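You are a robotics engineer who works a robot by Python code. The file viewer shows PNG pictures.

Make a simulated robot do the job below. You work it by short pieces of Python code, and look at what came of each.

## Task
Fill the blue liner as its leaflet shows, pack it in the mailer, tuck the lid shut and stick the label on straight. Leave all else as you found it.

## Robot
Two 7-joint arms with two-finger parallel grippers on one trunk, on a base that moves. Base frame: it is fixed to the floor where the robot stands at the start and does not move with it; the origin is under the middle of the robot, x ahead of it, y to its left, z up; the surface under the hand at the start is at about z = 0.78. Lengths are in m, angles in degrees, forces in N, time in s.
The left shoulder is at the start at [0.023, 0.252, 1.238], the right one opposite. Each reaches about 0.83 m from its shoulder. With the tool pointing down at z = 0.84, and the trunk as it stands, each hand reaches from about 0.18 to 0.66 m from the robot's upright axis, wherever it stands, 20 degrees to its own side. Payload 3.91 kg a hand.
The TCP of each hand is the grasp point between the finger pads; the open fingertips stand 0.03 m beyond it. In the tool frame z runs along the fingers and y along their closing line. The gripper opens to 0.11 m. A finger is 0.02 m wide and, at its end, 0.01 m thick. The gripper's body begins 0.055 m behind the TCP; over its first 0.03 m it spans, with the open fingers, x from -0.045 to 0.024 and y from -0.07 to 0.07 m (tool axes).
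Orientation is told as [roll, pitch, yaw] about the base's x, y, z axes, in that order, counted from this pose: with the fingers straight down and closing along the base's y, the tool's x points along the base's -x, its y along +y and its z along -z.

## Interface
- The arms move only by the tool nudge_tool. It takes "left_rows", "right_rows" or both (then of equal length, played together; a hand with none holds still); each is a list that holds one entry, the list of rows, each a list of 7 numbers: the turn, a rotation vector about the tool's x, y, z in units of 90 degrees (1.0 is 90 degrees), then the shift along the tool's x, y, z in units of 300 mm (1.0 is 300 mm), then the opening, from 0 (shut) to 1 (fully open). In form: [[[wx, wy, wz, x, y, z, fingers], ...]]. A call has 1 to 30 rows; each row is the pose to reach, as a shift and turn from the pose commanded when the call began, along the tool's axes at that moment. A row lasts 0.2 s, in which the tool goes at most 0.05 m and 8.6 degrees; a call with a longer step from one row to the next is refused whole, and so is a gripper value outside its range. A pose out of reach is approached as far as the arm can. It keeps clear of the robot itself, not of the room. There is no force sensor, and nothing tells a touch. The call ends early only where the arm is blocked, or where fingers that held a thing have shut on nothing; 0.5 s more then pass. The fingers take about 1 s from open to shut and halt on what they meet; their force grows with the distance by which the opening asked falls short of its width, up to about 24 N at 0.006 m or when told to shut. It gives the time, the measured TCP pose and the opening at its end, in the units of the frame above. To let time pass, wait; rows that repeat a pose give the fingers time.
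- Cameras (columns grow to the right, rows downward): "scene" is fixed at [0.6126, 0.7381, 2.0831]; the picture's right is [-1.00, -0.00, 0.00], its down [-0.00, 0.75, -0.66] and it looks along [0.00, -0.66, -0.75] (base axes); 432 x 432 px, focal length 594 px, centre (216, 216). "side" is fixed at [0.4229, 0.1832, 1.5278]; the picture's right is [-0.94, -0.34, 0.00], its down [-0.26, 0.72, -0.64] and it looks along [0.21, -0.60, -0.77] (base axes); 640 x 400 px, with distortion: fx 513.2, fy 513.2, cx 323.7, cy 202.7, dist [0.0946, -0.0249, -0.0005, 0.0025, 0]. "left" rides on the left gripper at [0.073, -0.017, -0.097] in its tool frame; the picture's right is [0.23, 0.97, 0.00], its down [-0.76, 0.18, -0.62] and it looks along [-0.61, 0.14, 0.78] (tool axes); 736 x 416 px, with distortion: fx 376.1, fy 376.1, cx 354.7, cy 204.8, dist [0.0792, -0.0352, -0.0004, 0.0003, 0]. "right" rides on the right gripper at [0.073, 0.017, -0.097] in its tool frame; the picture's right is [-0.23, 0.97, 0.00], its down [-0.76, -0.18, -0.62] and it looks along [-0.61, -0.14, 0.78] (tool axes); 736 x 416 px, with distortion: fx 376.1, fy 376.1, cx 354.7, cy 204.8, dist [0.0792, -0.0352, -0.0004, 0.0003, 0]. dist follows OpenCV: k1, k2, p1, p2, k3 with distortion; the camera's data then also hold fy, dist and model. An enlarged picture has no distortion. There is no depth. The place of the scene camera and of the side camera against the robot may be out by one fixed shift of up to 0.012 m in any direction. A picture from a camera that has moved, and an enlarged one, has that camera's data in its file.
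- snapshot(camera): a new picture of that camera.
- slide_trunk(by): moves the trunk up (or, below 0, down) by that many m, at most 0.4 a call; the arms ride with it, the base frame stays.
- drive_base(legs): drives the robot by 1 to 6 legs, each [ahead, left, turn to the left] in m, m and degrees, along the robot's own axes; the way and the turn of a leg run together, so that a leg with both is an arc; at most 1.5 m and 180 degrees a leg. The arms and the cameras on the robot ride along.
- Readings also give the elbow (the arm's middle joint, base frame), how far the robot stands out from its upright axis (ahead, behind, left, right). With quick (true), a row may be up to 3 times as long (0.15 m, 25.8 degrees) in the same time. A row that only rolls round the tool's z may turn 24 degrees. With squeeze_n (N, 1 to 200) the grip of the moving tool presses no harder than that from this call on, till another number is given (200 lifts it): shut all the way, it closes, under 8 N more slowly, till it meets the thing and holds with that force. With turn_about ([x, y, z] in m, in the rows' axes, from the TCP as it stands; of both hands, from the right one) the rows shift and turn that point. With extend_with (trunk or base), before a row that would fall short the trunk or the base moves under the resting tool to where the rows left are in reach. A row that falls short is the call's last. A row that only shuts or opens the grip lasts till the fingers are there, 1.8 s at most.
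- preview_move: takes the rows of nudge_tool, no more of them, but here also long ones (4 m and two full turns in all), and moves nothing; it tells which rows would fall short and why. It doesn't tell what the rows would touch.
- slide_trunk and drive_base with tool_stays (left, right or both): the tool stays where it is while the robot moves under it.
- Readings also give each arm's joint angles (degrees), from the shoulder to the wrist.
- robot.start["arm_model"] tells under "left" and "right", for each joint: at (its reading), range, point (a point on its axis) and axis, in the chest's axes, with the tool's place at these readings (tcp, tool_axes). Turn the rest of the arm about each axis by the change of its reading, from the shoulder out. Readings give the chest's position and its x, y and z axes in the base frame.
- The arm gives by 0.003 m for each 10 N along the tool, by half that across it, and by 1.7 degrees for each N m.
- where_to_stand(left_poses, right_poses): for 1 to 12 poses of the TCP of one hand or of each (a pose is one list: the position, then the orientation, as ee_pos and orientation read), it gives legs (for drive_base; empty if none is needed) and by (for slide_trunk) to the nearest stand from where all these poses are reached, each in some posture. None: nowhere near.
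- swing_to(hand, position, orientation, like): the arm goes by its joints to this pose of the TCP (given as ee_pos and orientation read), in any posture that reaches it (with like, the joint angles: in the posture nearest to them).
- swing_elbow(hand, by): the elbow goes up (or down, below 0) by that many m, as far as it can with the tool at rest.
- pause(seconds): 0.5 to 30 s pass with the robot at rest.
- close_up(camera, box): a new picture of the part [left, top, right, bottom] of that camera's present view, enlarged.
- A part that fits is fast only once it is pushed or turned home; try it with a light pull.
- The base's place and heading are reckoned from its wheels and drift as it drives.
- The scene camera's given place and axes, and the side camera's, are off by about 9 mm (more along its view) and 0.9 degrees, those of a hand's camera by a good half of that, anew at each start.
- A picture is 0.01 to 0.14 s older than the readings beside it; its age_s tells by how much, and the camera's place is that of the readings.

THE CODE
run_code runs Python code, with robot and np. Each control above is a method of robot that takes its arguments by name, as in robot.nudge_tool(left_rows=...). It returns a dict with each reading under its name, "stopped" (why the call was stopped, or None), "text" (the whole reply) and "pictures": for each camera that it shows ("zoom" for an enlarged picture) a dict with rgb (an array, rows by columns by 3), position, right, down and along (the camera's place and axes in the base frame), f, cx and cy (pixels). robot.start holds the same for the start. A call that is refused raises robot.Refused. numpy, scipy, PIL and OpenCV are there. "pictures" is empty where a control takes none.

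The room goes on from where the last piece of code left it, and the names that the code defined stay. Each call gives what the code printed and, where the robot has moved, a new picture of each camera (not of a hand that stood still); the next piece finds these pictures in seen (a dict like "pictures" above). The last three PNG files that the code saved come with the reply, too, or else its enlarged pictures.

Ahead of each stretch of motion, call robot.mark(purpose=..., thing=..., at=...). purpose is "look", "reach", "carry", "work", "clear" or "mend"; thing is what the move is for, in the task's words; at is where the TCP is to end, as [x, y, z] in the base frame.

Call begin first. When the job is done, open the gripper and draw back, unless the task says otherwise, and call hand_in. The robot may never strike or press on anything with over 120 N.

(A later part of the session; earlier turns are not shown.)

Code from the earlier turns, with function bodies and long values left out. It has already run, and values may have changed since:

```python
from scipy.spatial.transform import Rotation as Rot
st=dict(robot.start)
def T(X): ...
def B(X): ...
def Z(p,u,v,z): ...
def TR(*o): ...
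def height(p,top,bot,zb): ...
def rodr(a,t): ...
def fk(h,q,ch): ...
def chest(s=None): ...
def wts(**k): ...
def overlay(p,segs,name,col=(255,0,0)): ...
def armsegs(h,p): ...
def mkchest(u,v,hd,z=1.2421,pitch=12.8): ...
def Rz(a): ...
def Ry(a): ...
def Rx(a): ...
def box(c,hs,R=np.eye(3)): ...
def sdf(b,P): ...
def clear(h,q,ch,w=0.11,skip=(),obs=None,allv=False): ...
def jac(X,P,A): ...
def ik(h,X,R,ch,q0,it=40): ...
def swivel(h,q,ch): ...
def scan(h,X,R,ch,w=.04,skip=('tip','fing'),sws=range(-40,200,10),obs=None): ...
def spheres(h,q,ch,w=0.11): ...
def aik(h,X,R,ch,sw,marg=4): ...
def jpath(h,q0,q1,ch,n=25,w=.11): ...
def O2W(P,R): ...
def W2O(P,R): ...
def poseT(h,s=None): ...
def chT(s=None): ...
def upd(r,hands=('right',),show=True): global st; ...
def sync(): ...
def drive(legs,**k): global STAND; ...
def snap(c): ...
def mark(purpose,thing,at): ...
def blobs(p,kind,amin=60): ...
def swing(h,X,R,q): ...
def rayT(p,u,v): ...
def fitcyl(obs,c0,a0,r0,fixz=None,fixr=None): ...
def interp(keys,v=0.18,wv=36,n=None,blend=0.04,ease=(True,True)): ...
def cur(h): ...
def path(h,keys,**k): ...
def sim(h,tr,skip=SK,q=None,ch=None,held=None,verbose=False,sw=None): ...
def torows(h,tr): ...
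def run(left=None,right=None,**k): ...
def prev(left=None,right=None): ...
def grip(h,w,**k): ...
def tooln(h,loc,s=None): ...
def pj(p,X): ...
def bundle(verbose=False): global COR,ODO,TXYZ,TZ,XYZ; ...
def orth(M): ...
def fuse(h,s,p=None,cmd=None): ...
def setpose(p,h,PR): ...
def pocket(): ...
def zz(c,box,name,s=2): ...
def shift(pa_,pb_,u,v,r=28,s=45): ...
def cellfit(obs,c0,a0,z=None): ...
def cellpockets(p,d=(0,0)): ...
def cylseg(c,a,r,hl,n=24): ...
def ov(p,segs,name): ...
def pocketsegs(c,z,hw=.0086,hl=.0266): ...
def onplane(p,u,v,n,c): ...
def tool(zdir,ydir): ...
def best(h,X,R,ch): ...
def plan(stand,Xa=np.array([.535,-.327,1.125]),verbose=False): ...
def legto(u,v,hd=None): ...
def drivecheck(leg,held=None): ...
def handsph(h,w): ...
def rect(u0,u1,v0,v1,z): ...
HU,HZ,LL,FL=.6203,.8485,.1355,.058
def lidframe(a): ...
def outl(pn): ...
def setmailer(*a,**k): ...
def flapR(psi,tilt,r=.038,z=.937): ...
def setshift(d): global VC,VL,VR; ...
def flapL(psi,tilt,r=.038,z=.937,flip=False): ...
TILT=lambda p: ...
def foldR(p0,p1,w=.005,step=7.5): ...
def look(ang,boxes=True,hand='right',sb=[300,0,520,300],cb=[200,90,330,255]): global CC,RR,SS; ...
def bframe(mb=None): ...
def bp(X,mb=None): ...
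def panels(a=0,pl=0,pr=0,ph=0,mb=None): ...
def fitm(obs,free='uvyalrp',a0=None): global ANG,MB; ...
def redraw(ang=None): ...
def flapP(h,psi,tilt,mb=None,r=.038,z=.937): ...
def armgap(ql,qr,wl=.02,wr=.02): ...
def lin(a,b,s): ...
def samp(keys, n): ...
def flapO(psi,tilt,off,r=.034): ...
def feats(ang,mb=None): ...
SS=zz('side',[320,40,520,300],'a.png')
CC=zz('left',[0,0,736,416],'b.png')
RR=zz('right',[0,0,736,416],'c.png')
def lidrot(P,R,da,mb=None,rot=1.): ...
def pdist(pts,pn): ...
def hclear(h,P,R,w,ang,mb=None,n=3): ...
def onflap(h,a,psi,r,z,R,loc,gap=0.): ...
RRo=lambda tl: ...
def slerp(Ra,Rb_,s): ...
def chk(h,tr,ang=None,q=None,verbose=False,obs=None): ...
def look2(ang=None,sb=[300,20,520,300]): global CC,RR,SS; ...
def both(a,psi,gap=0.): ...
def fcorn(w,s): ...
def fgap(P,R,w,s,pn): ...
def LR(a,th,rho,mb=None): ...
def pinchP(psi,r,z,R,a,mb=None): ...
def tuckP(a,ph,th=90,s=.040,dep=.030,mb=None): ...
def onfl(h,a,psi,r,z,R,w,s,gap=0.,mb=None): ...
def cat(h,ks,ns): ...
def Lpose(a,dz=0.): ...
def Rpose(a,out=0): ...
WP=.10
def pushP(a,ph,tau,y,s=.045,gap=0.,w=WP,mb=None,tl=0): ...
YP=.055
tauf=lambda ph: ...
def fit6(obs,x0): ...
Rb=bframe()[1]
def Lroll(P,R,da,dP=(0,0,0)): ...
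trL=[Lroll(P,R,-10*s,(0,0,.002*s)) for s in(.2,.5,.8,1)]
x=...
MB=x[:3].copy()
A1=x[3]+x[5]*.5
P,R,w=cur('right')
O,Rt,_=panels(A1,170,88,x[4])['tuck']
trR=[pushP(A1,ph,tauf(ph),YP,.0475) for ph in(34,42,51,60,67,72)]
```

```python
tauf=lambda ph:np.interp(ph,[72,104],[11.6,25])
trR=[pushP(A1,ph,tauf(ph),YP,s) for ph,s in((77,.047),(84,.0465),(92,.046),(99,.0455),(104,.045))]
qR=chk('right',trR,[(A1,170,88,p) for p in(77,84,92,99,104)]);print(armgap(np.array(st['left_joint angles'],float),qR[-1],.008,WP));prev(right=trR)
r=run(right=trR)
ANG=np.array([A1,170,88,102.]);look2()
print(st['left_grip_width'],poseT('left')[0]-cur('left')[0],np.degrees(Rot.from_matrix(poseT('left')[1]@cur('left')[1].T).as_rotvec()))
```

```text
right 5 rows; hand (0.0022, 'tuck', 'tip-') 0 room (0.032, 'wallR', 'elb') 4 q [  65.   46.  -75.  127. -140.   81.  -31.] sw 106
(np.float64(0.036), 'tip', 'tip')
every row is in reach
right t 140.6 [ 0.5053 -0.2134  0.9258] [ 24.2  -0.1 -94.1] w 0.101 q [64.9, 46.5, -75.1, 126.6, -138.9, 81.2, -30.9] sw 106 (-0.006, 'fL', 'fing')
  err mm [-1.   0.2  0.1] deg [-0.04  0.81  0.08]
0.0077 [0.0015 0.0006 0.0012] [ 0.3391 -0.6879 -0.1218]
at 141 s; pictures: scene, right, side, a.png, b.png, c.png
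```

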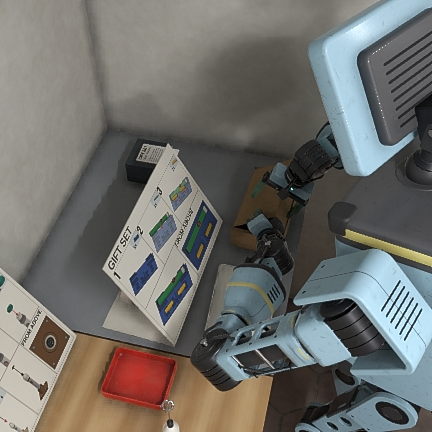

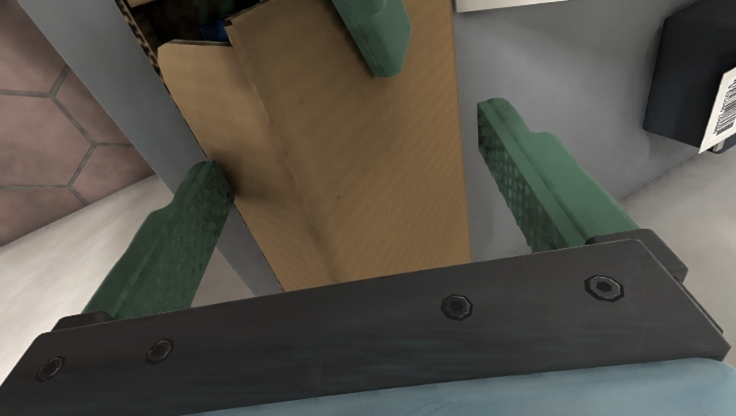

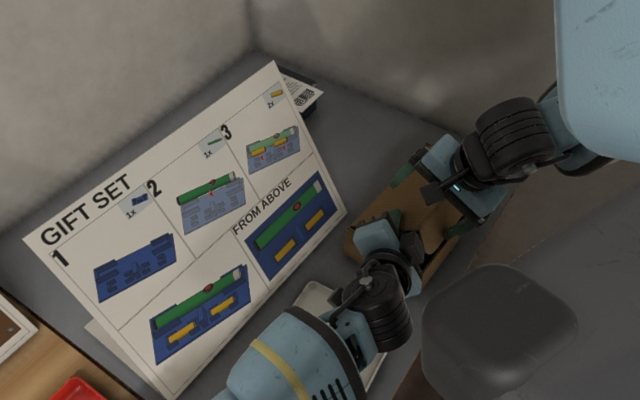

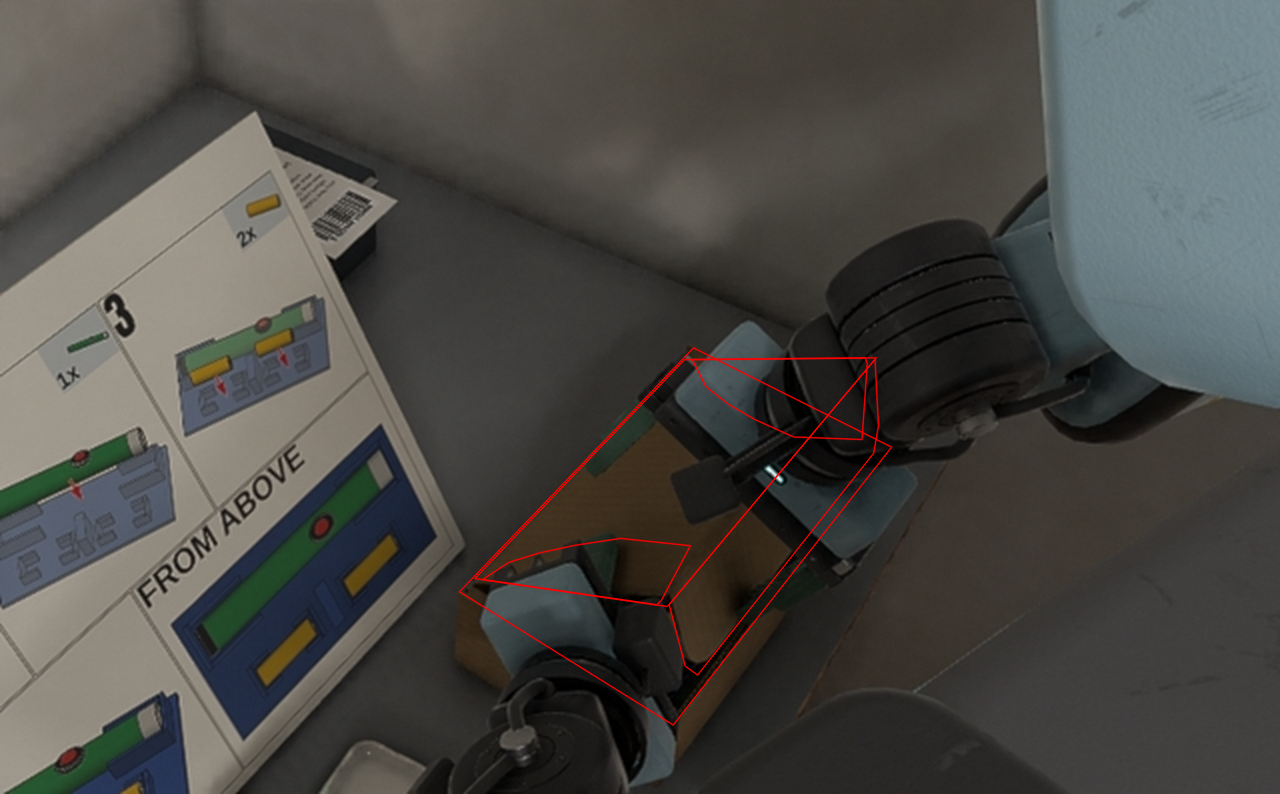

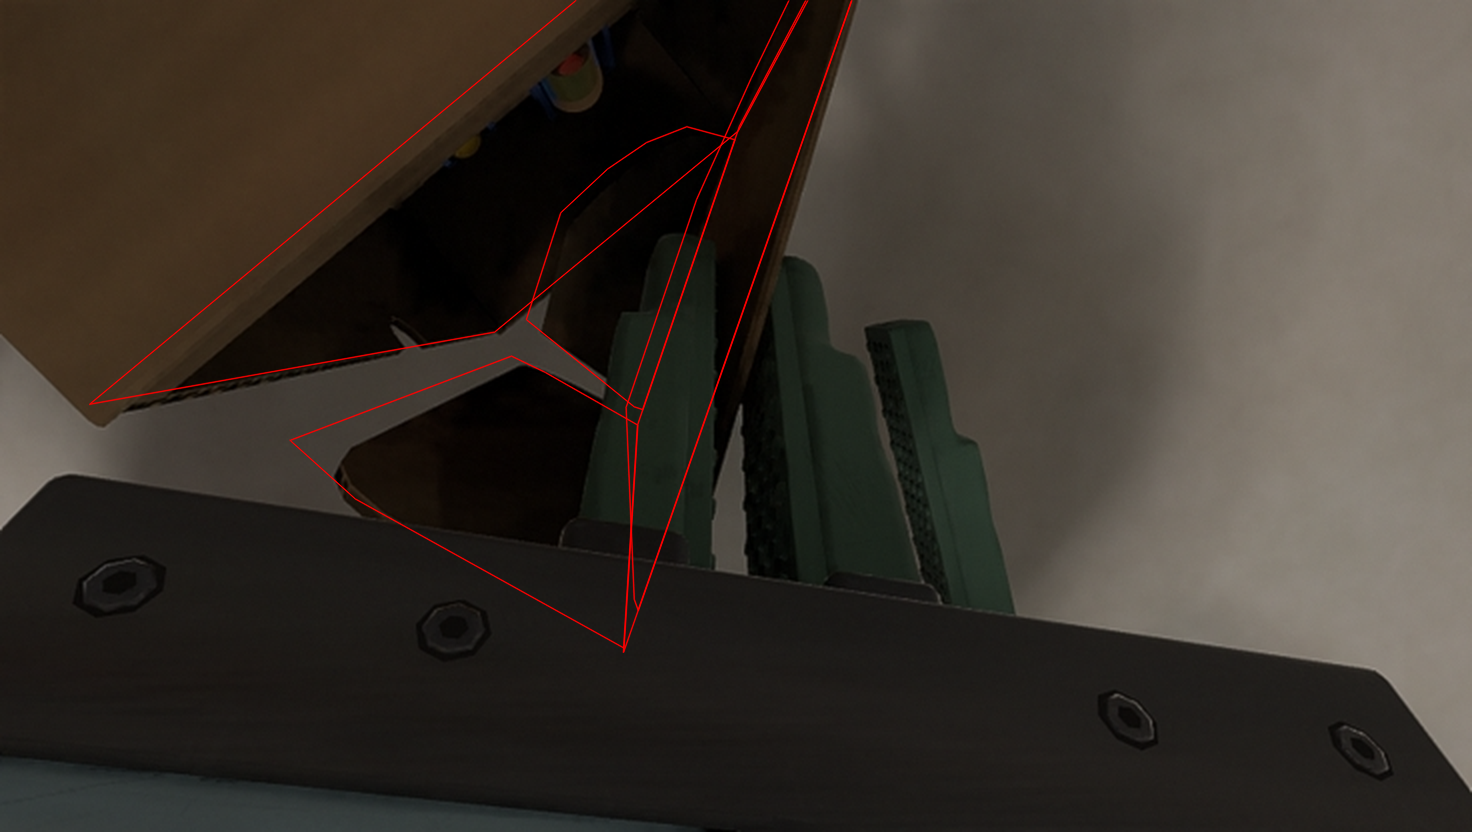

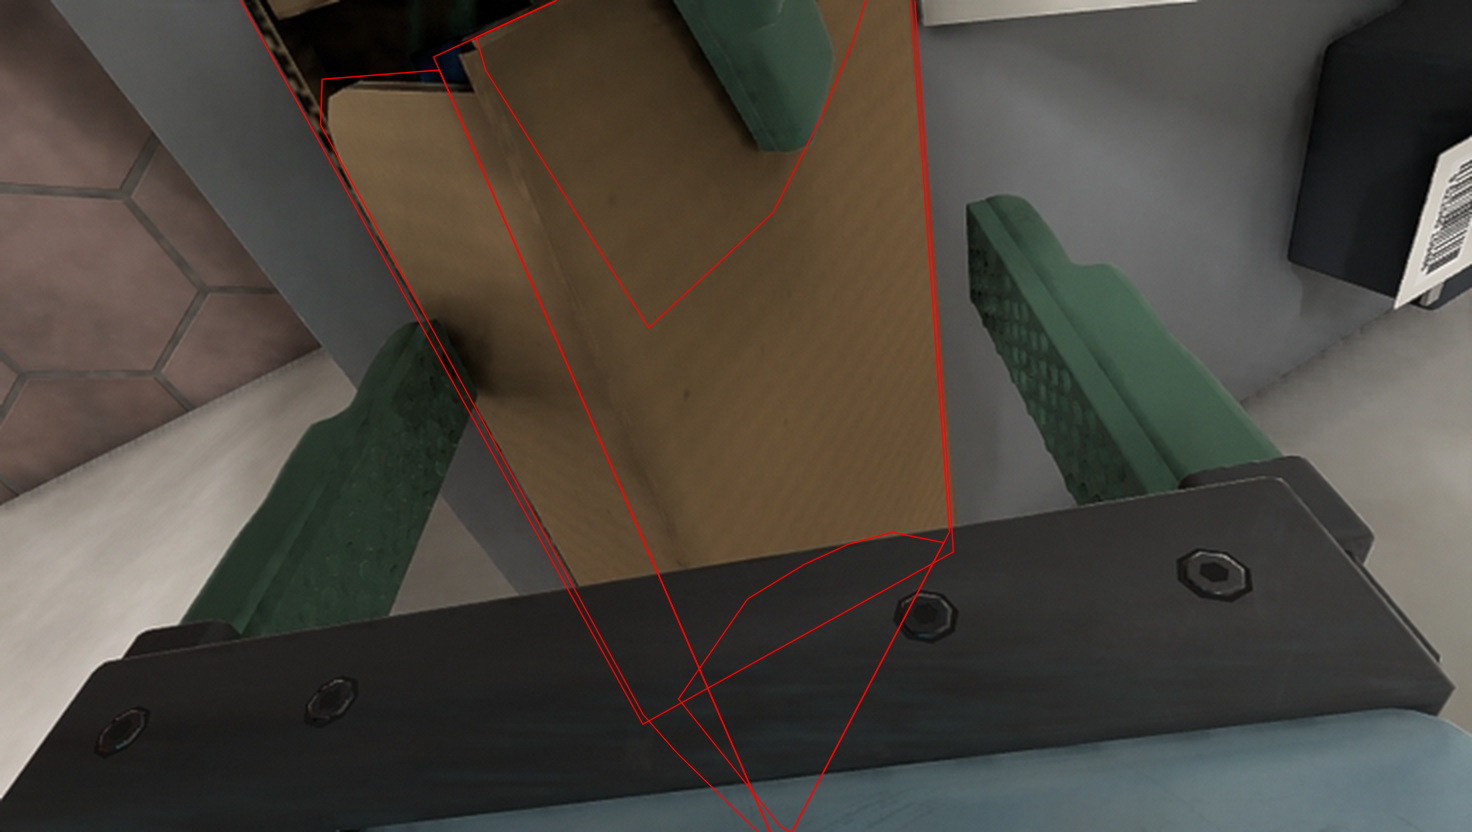

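```python
x=fit6([('BLt',SS,460,591),('BLb',SS,455,660),
('FRt',CC,497,334),('fRt',CC,543,334),('FLt',CC,100,426),('hL-crL',CC,852,20),('hL-crL',CC,726,445),('tL-tR',CC,360,441),('tL-tR',CC,505,367),
('crL-crR',RR,490,110),('crL-crR',RR,672,550),('tL-tR',RR,362,200),('tL-tR',RR,572,572),('hL-hR',RR,913,40),('hL-hR',RR,950,500),('FLt-FRt',RR,254,10),('FLt-FRt',RR,320,125)],[*MB,55,103,0])
def line2(obs,mb=None):
    # line parallel to the hinge seen in several pictures -> (x from hinge, h above rim) at given y
    O,Rb=bframe(mb);H=bp([.069,0,HZ],mb);A=[];b=[]
    for p,pts in obs:
        (o,d1),(_,d2)=[rayT(p,*q) for q in pts];n=np.cross(d1,d2);n/=np.linalg.norm(n);A.append(Rb.T@n);b.append(n@(o-H))
    A=np.array(A);b=np.array(b)
    return [np.round(np.linalg.lstsq(A[:,[0,2]],b-A[:,1]*y,rcond=None)[0]*[-1,1],4).tolist() for y in(.09,0,-.09)]
print('wall',line2([(CC,[(135,407),(490,335)]),(RR,[(254,10),(566,566)])],x[:3]))
print('tip',line2([(CC,[(360,441),(505,367)]),(RR,[(362,200),(572,572)])],x[:3]))
P,R,w=cur('right');O,Rt,_=panels(x[3],170,88,x[4],mb=x[:3])['tuck'];print('edge on tuck',np.round(Rt.T@(P+R@[0,-w/2,.03]-O),4))
_=zz('right',[100,0,330,300],'c.png')
```

```text
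u v yaw a ph pitch [  0.532   -0.271   -3.9462  55.9204 102.7605  -0.0408] [0.5 0.4 1.7 4.1 2.9 0.5 0.  0.2 1.6 0.1 0.2 1.  0.1 0.1 0.6 1.3 1.6]
wall [[0.1375, 0.0026], [0.1368, 0.0029], [0.1362, 0.0033]]
tip [[0.1357, 0.0194], [0.1348, 0.0188], [0.134, 0.0181]]
edge on tuck [0.0002 0.0557 0.0509]
at 141 s; pictures: c.png
```

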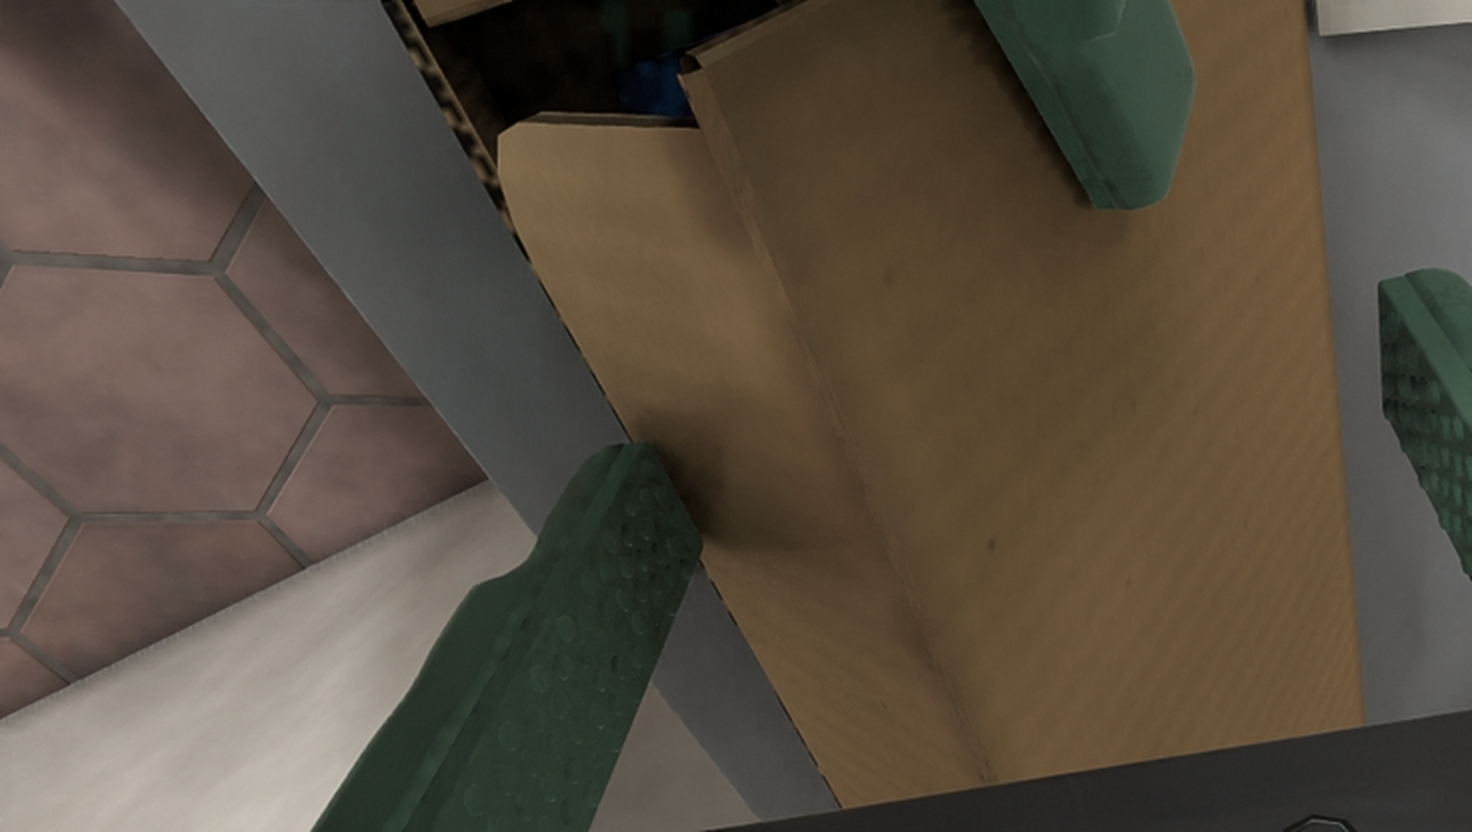

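```python
MB=x[:3].copy();Rb=bframe()[1];A2=x[3];PG2,RG2,_=cur('left')
def Lpose2(a,roll): return Lroll(*lidrot(PG2,RG2,a-A2),roll)
seq=[(56.6,105,.5),(58.5,106.8,2),(61.2,107,4),(63.6,106.8,6),(65.2,106,7)]
trL=[Lpose2(a,ro) for a,ph,ro in seq];trR=[pushP(a,ph,24,YP,.0495,-.0016) for a,ph,ro in seq];an=[(a,170,88,ph) for a,ph,_ in seq]
qL=chk('left',trL,an);qR=chk('right',trR,an);print(armgap(qL[-1],qR[-1],.008,WP),hclear('right',*trR[-1],an[-1]),hclear('left',*trL[-1],an[-1],n=4));prev(left=trL,right=trR)
mark('work','lid',trR[-1][0])
r=run(left=trL,right=trR)
ANG=np.array(an[-1],float);look2()
```

```text
left 5 rows; hand (-0.0054, 'lid', 'fing+') 0 room (0.045, 'tall', 'elb') 0 q [ 46.  18. -85. 101. -38. -39.   9.] sw 128
right 5 rows; hand (0.0006, 'tuck', 'tip-') 3 room (0.033, 'wallR', 'elb') 0 q [  63.   46.  -76.  124. -141.   79.  -32.] sw 106
(np.float64(0.035), 'tip', 'tip') [(0.0006, 'tuck', 'tip-'), (0.0057, 'box', 'tip-'), (0.0262, 'lid', 'fing-')] [(-0.005, 'lid', 'fing+'), (-0.0041, 'fL', 'fing+'), (0.0195, 'box', 'tip-'), (0.0198, 'tuck', 'fing-')]
every row is in reach
left t 142.0 [ 0.524  -0.1617  0.8876] [  76.2  -19.9 -150.3] w 0.0068 q [46.8, 17.9, -85.2, 101.3, -37.8, -39.9, 9.3] sw 128 (0.019, 'mailer', 'tip')
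right t 142.0 [ 0.5056 -0.2144  0.9024] [ 23.5   0.  -93.9] w 0.1018 q [63.3, 46.0, -76.3, 124.3, -140.9, 79.1, -31.7] sw 106 (-0.005, 'fL', 'fing')
  err mm [ 0.8 -0.6  2.8] deg [0.16 0.08 0.23]
  err mm [-1.6 -0.3 -2. ] deg [0.03 0.5  0.06]
at 142 s; pictures: scene, right, left, side, a.png, b.png, c.png
```

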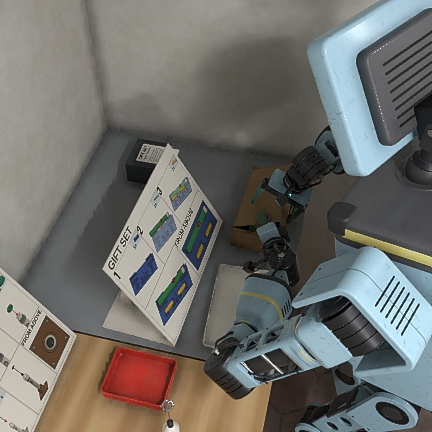

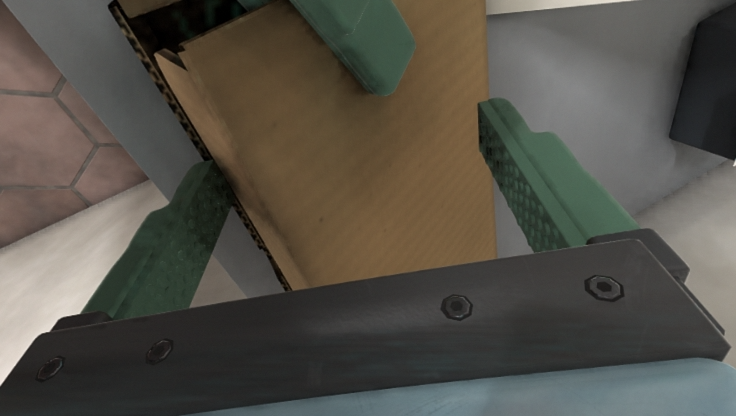

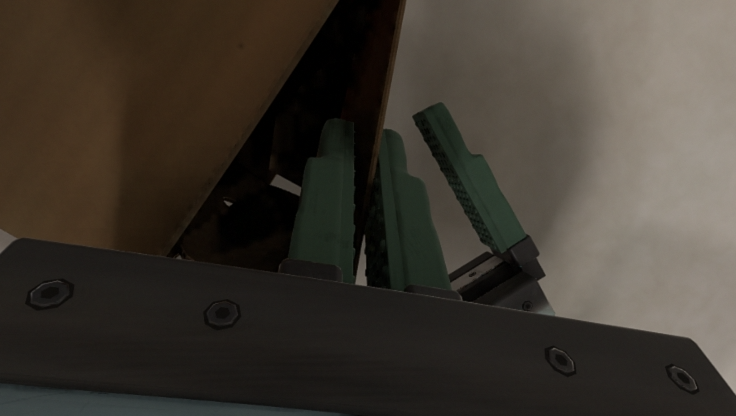

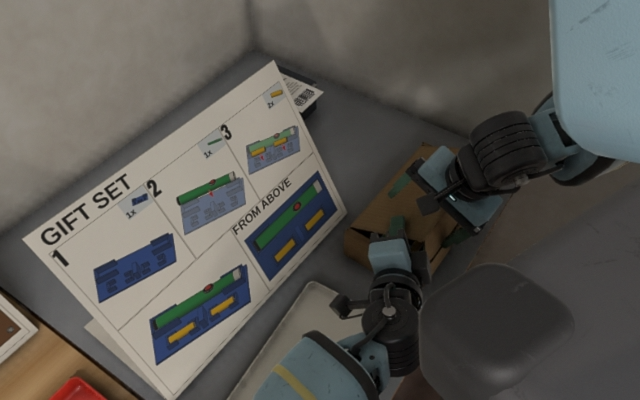

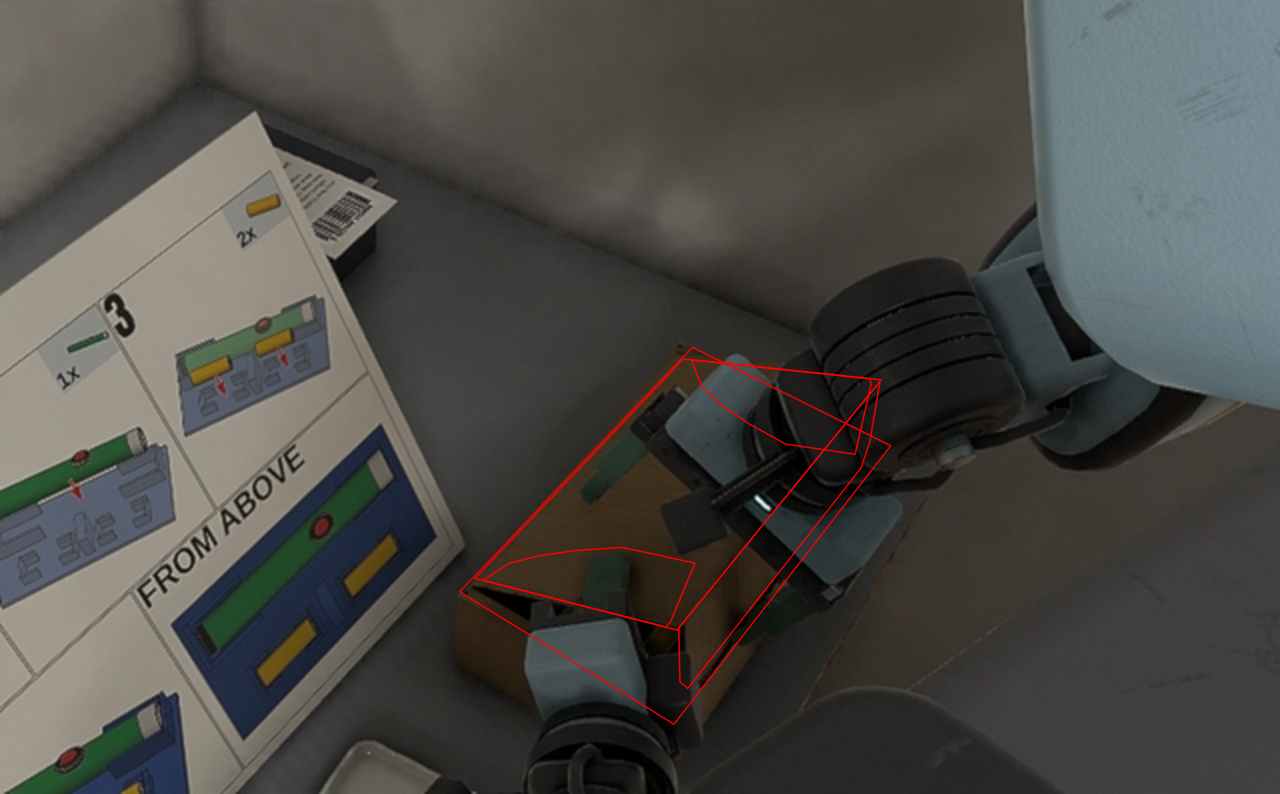

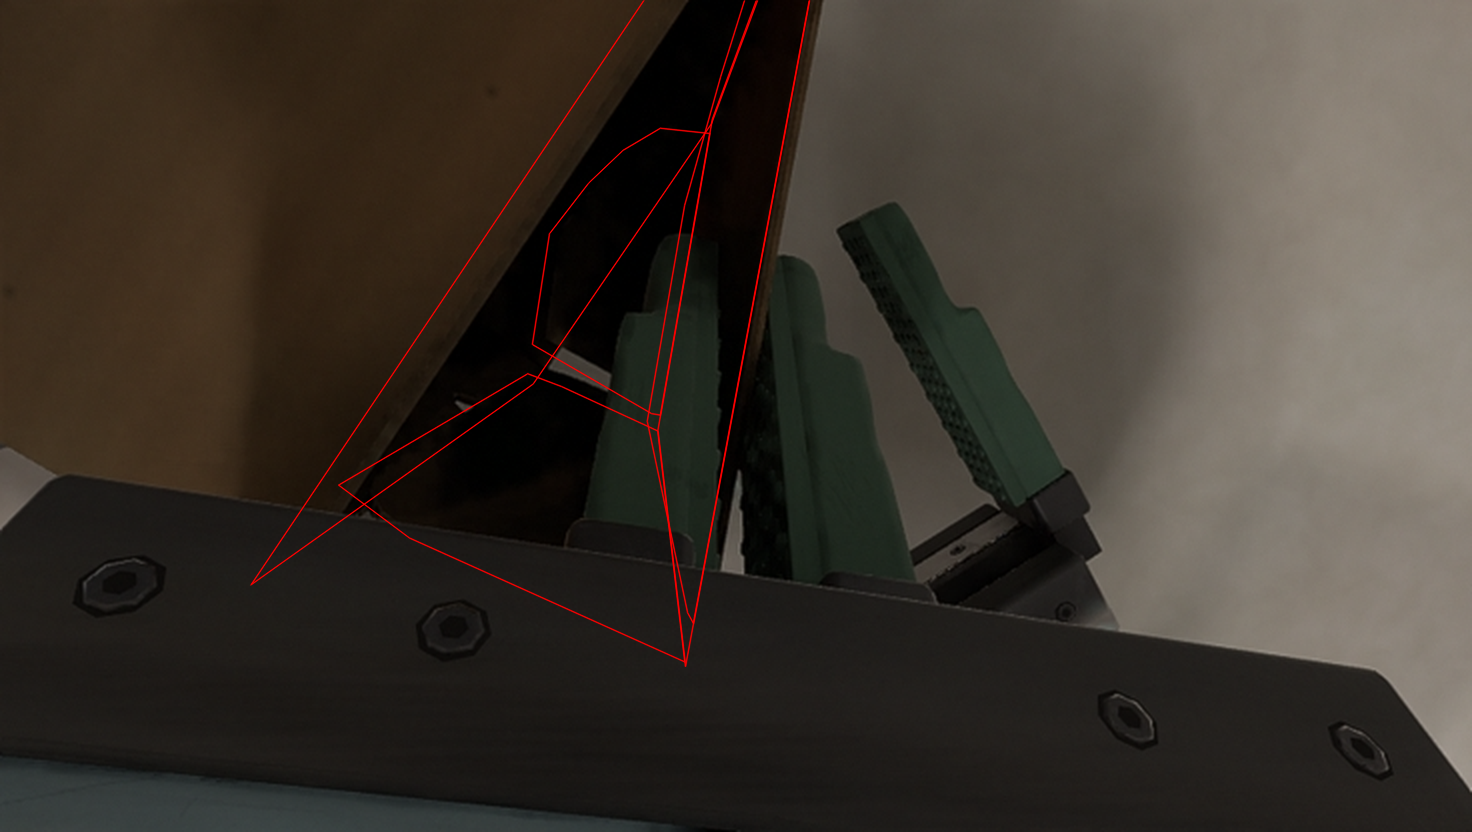

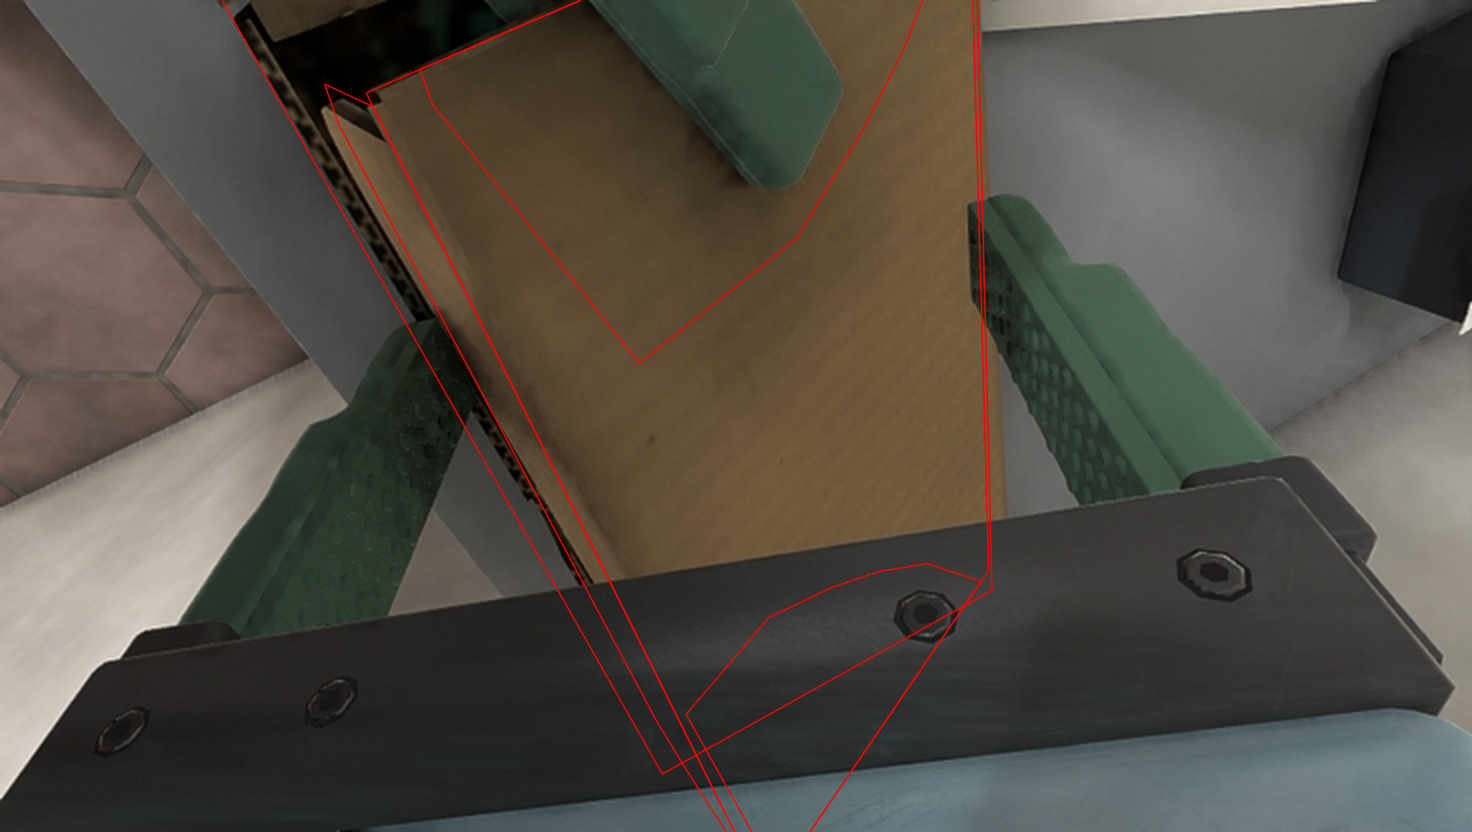

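```python
from PIL import Image
def bright(p,name,g=.55): Image.fromarray((255*(p['rgb']/255.)**g).astype(np.uint8)).save(name)
z1=zz('right',[120,20,320,300],'c.png');bright(z1,'c.png',.7)
z2=zz('side',[405,215,475,285],'a.png');bright(z2,'a.png',.5)
z3=zz('left',[150,140,340,270],'b.png');bright(z3,'b.png',.4)
x=fit6([('BLt',SS,459,591),('BLb',SS,454,660),('BRt',SS,680,344),
('fRt',CC,549,342),('hL-crL',CC,820,20),('hL-crL',CC,728,540),
('crL-crR',RR,395,130),('crL-crR',RR,620,565),('tL-tR',RR,372,205),('tL-tR',RR,590,572),('hL-hR',RR,982,40),('hL-hR',RR,1004,500),('FLt-FRt',RR,240,20),('FLt-FRt',RR,570,560)],[*MB,65,105,0])
```

```text
u v yaw a ph pitch [  0.5361  -0.2716  -2.1947  63.3195 104.9259   0.5931] [0.7 0.3 1.6 2.4 0.2 0.7 0.1 0.6 0.6 0.6 0.1 0.4 1.3 2.8]
at 142 s; pictures: c.png, a.png, b.png
```

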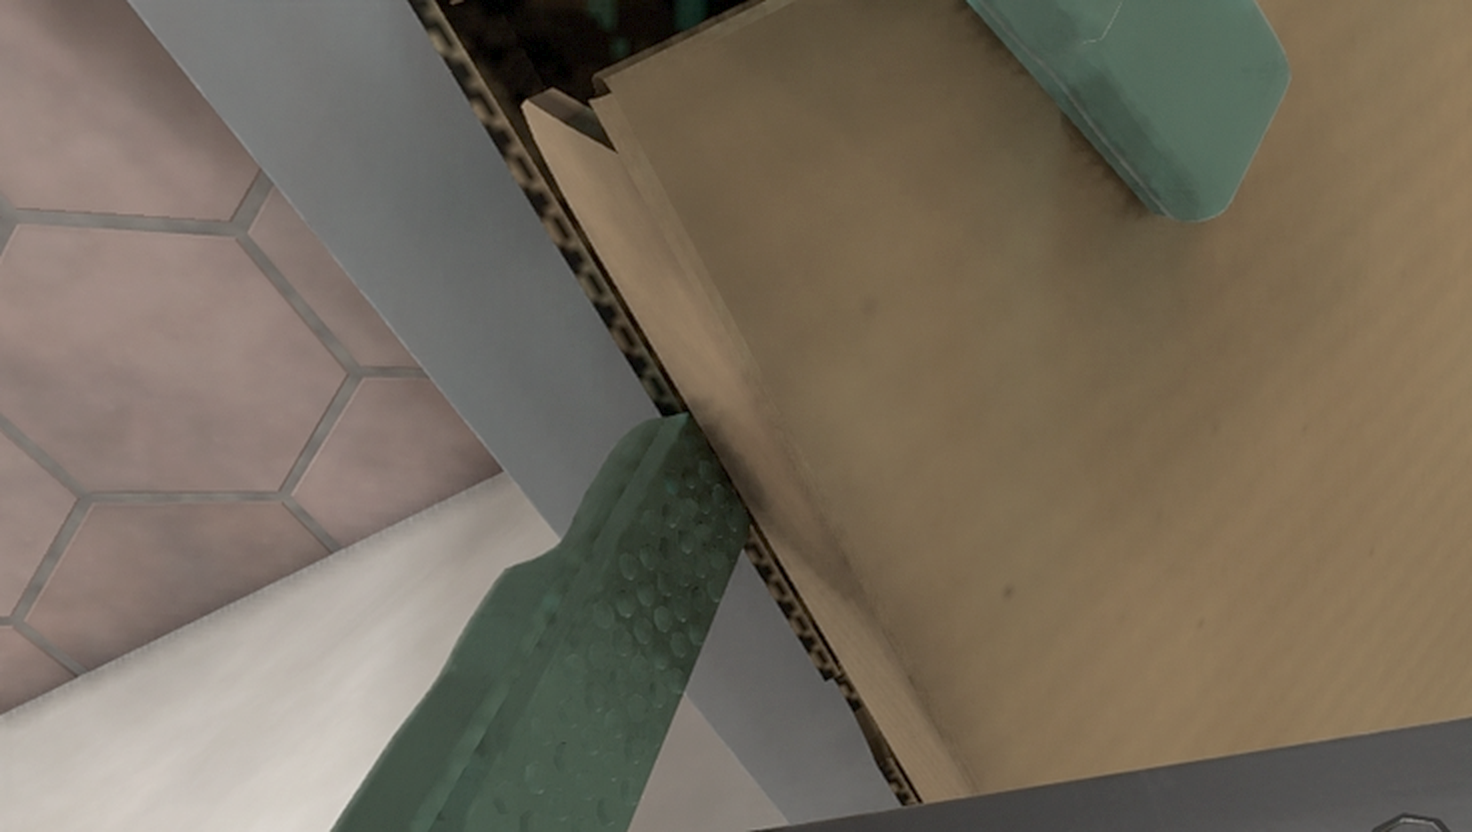

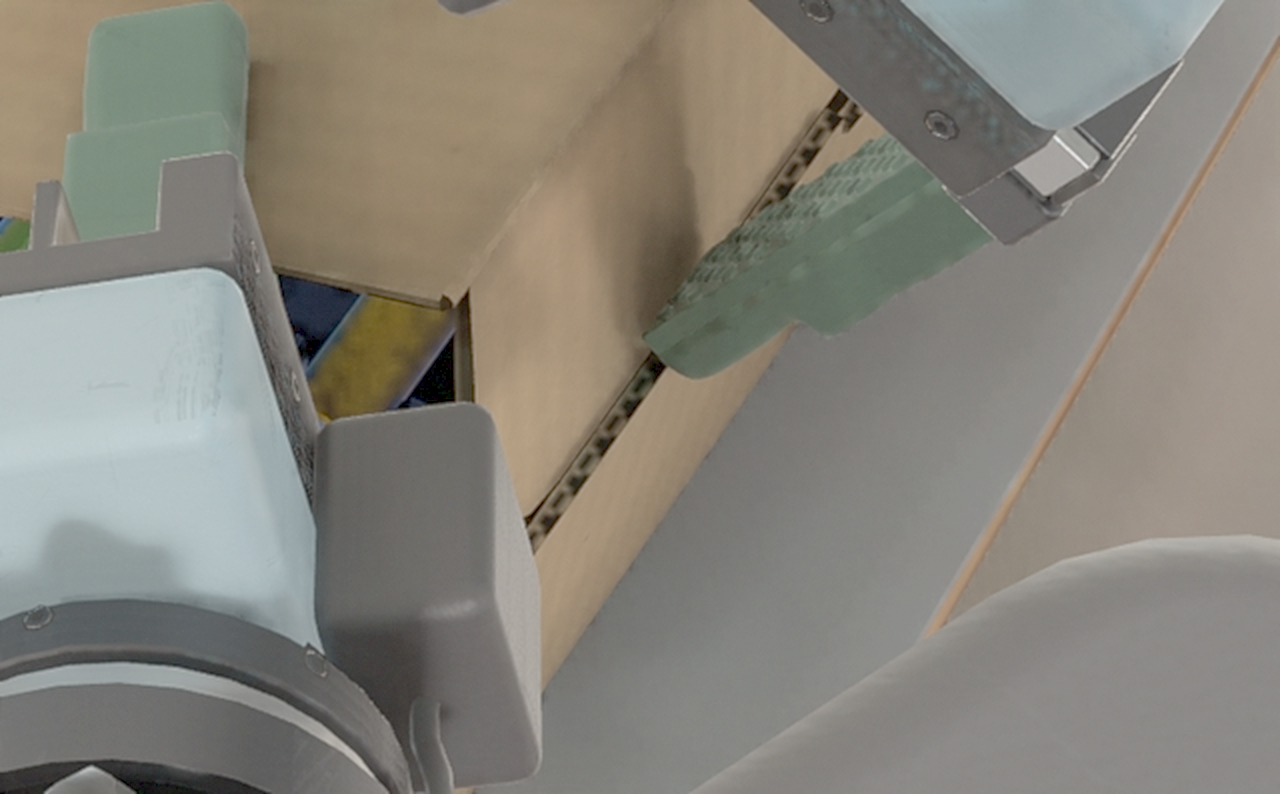

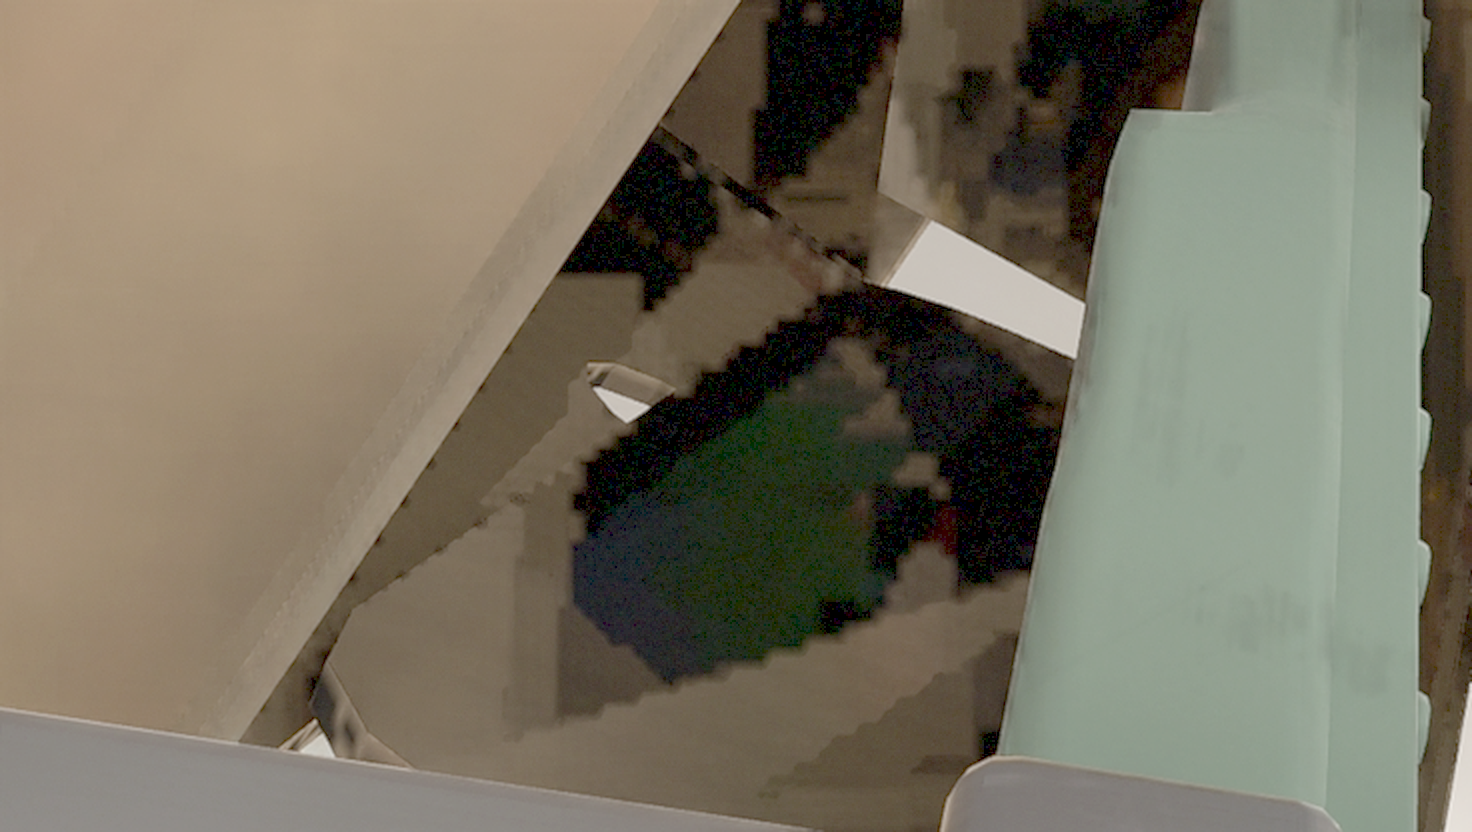

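```python
MB=np.array([.5355,-.2715,-2.3]);Rb=bframe()[1];A2=63.6;PG2,RG2,_=cur('left');Pr,Rr,_=cur('right')
seq=[(64.6,-.0020,.0012),(66,-.0045,.0015),(68,-.0055,.0015),(70,-.0055,.001)]
trL=[Lpose2(a,0) for a,*_ in seq];trR=[(Pr+Rb@[dx,0,dz],Rr,WP) for _,dz,dx in seq]
print(hclear('right',*trR[-1],(70,170,88,100)),hclear('left',*trL[-1],(70,170,88,100),n=4))
mark('work','lid',trL[-1][0])
r=run(left=trL,right=trR)
ANG=np.array([70,170,88,101.]);look2()
z2=zz('side',[385,195,495,295],'a.png');bright(z2,'a.png',.5)
```

```text
[(-0.0031, 'tuck', 'tip-'), (0.0002, 'box', 'tip-'), (0.0206, 'lid', 'fing-')] [(-0.007, 'fL', 'fing+'), (-0.007, 'lid', 'fing+'), (0.0113, 'box', 'tip-'), (0.0217, 'tuck', 'fing-')]
left t 143.2 [ 0.5203 -0.1601  0.8787] [  80.   -14.3 -151.3] w 0.0068 q [44.3, 17.0, -85.1, 98.6, -47.3, -39.2, 10.0] sw 130 (0.012, 'mailer', 'tip')
right t 143.2 [ 0.5064 -0.2149  0.8976] [ 23.4   0.  -93.9] w 0.1013 q [63.0, 45.8, -76.5, 123.5, -141.0, 78.6, -32.0] sw 106 (-0.004, 'fL', 'fing')
  err mm [0.6 0.8 3.7] deg [-0.06 -0.18  0.36]
  err mm [-1.7 -0.8 -1.3] deg [0.04 0.6  0.06]
at 143 s; pictures: scene, right, left, side, b.png, c.png, a.png
```

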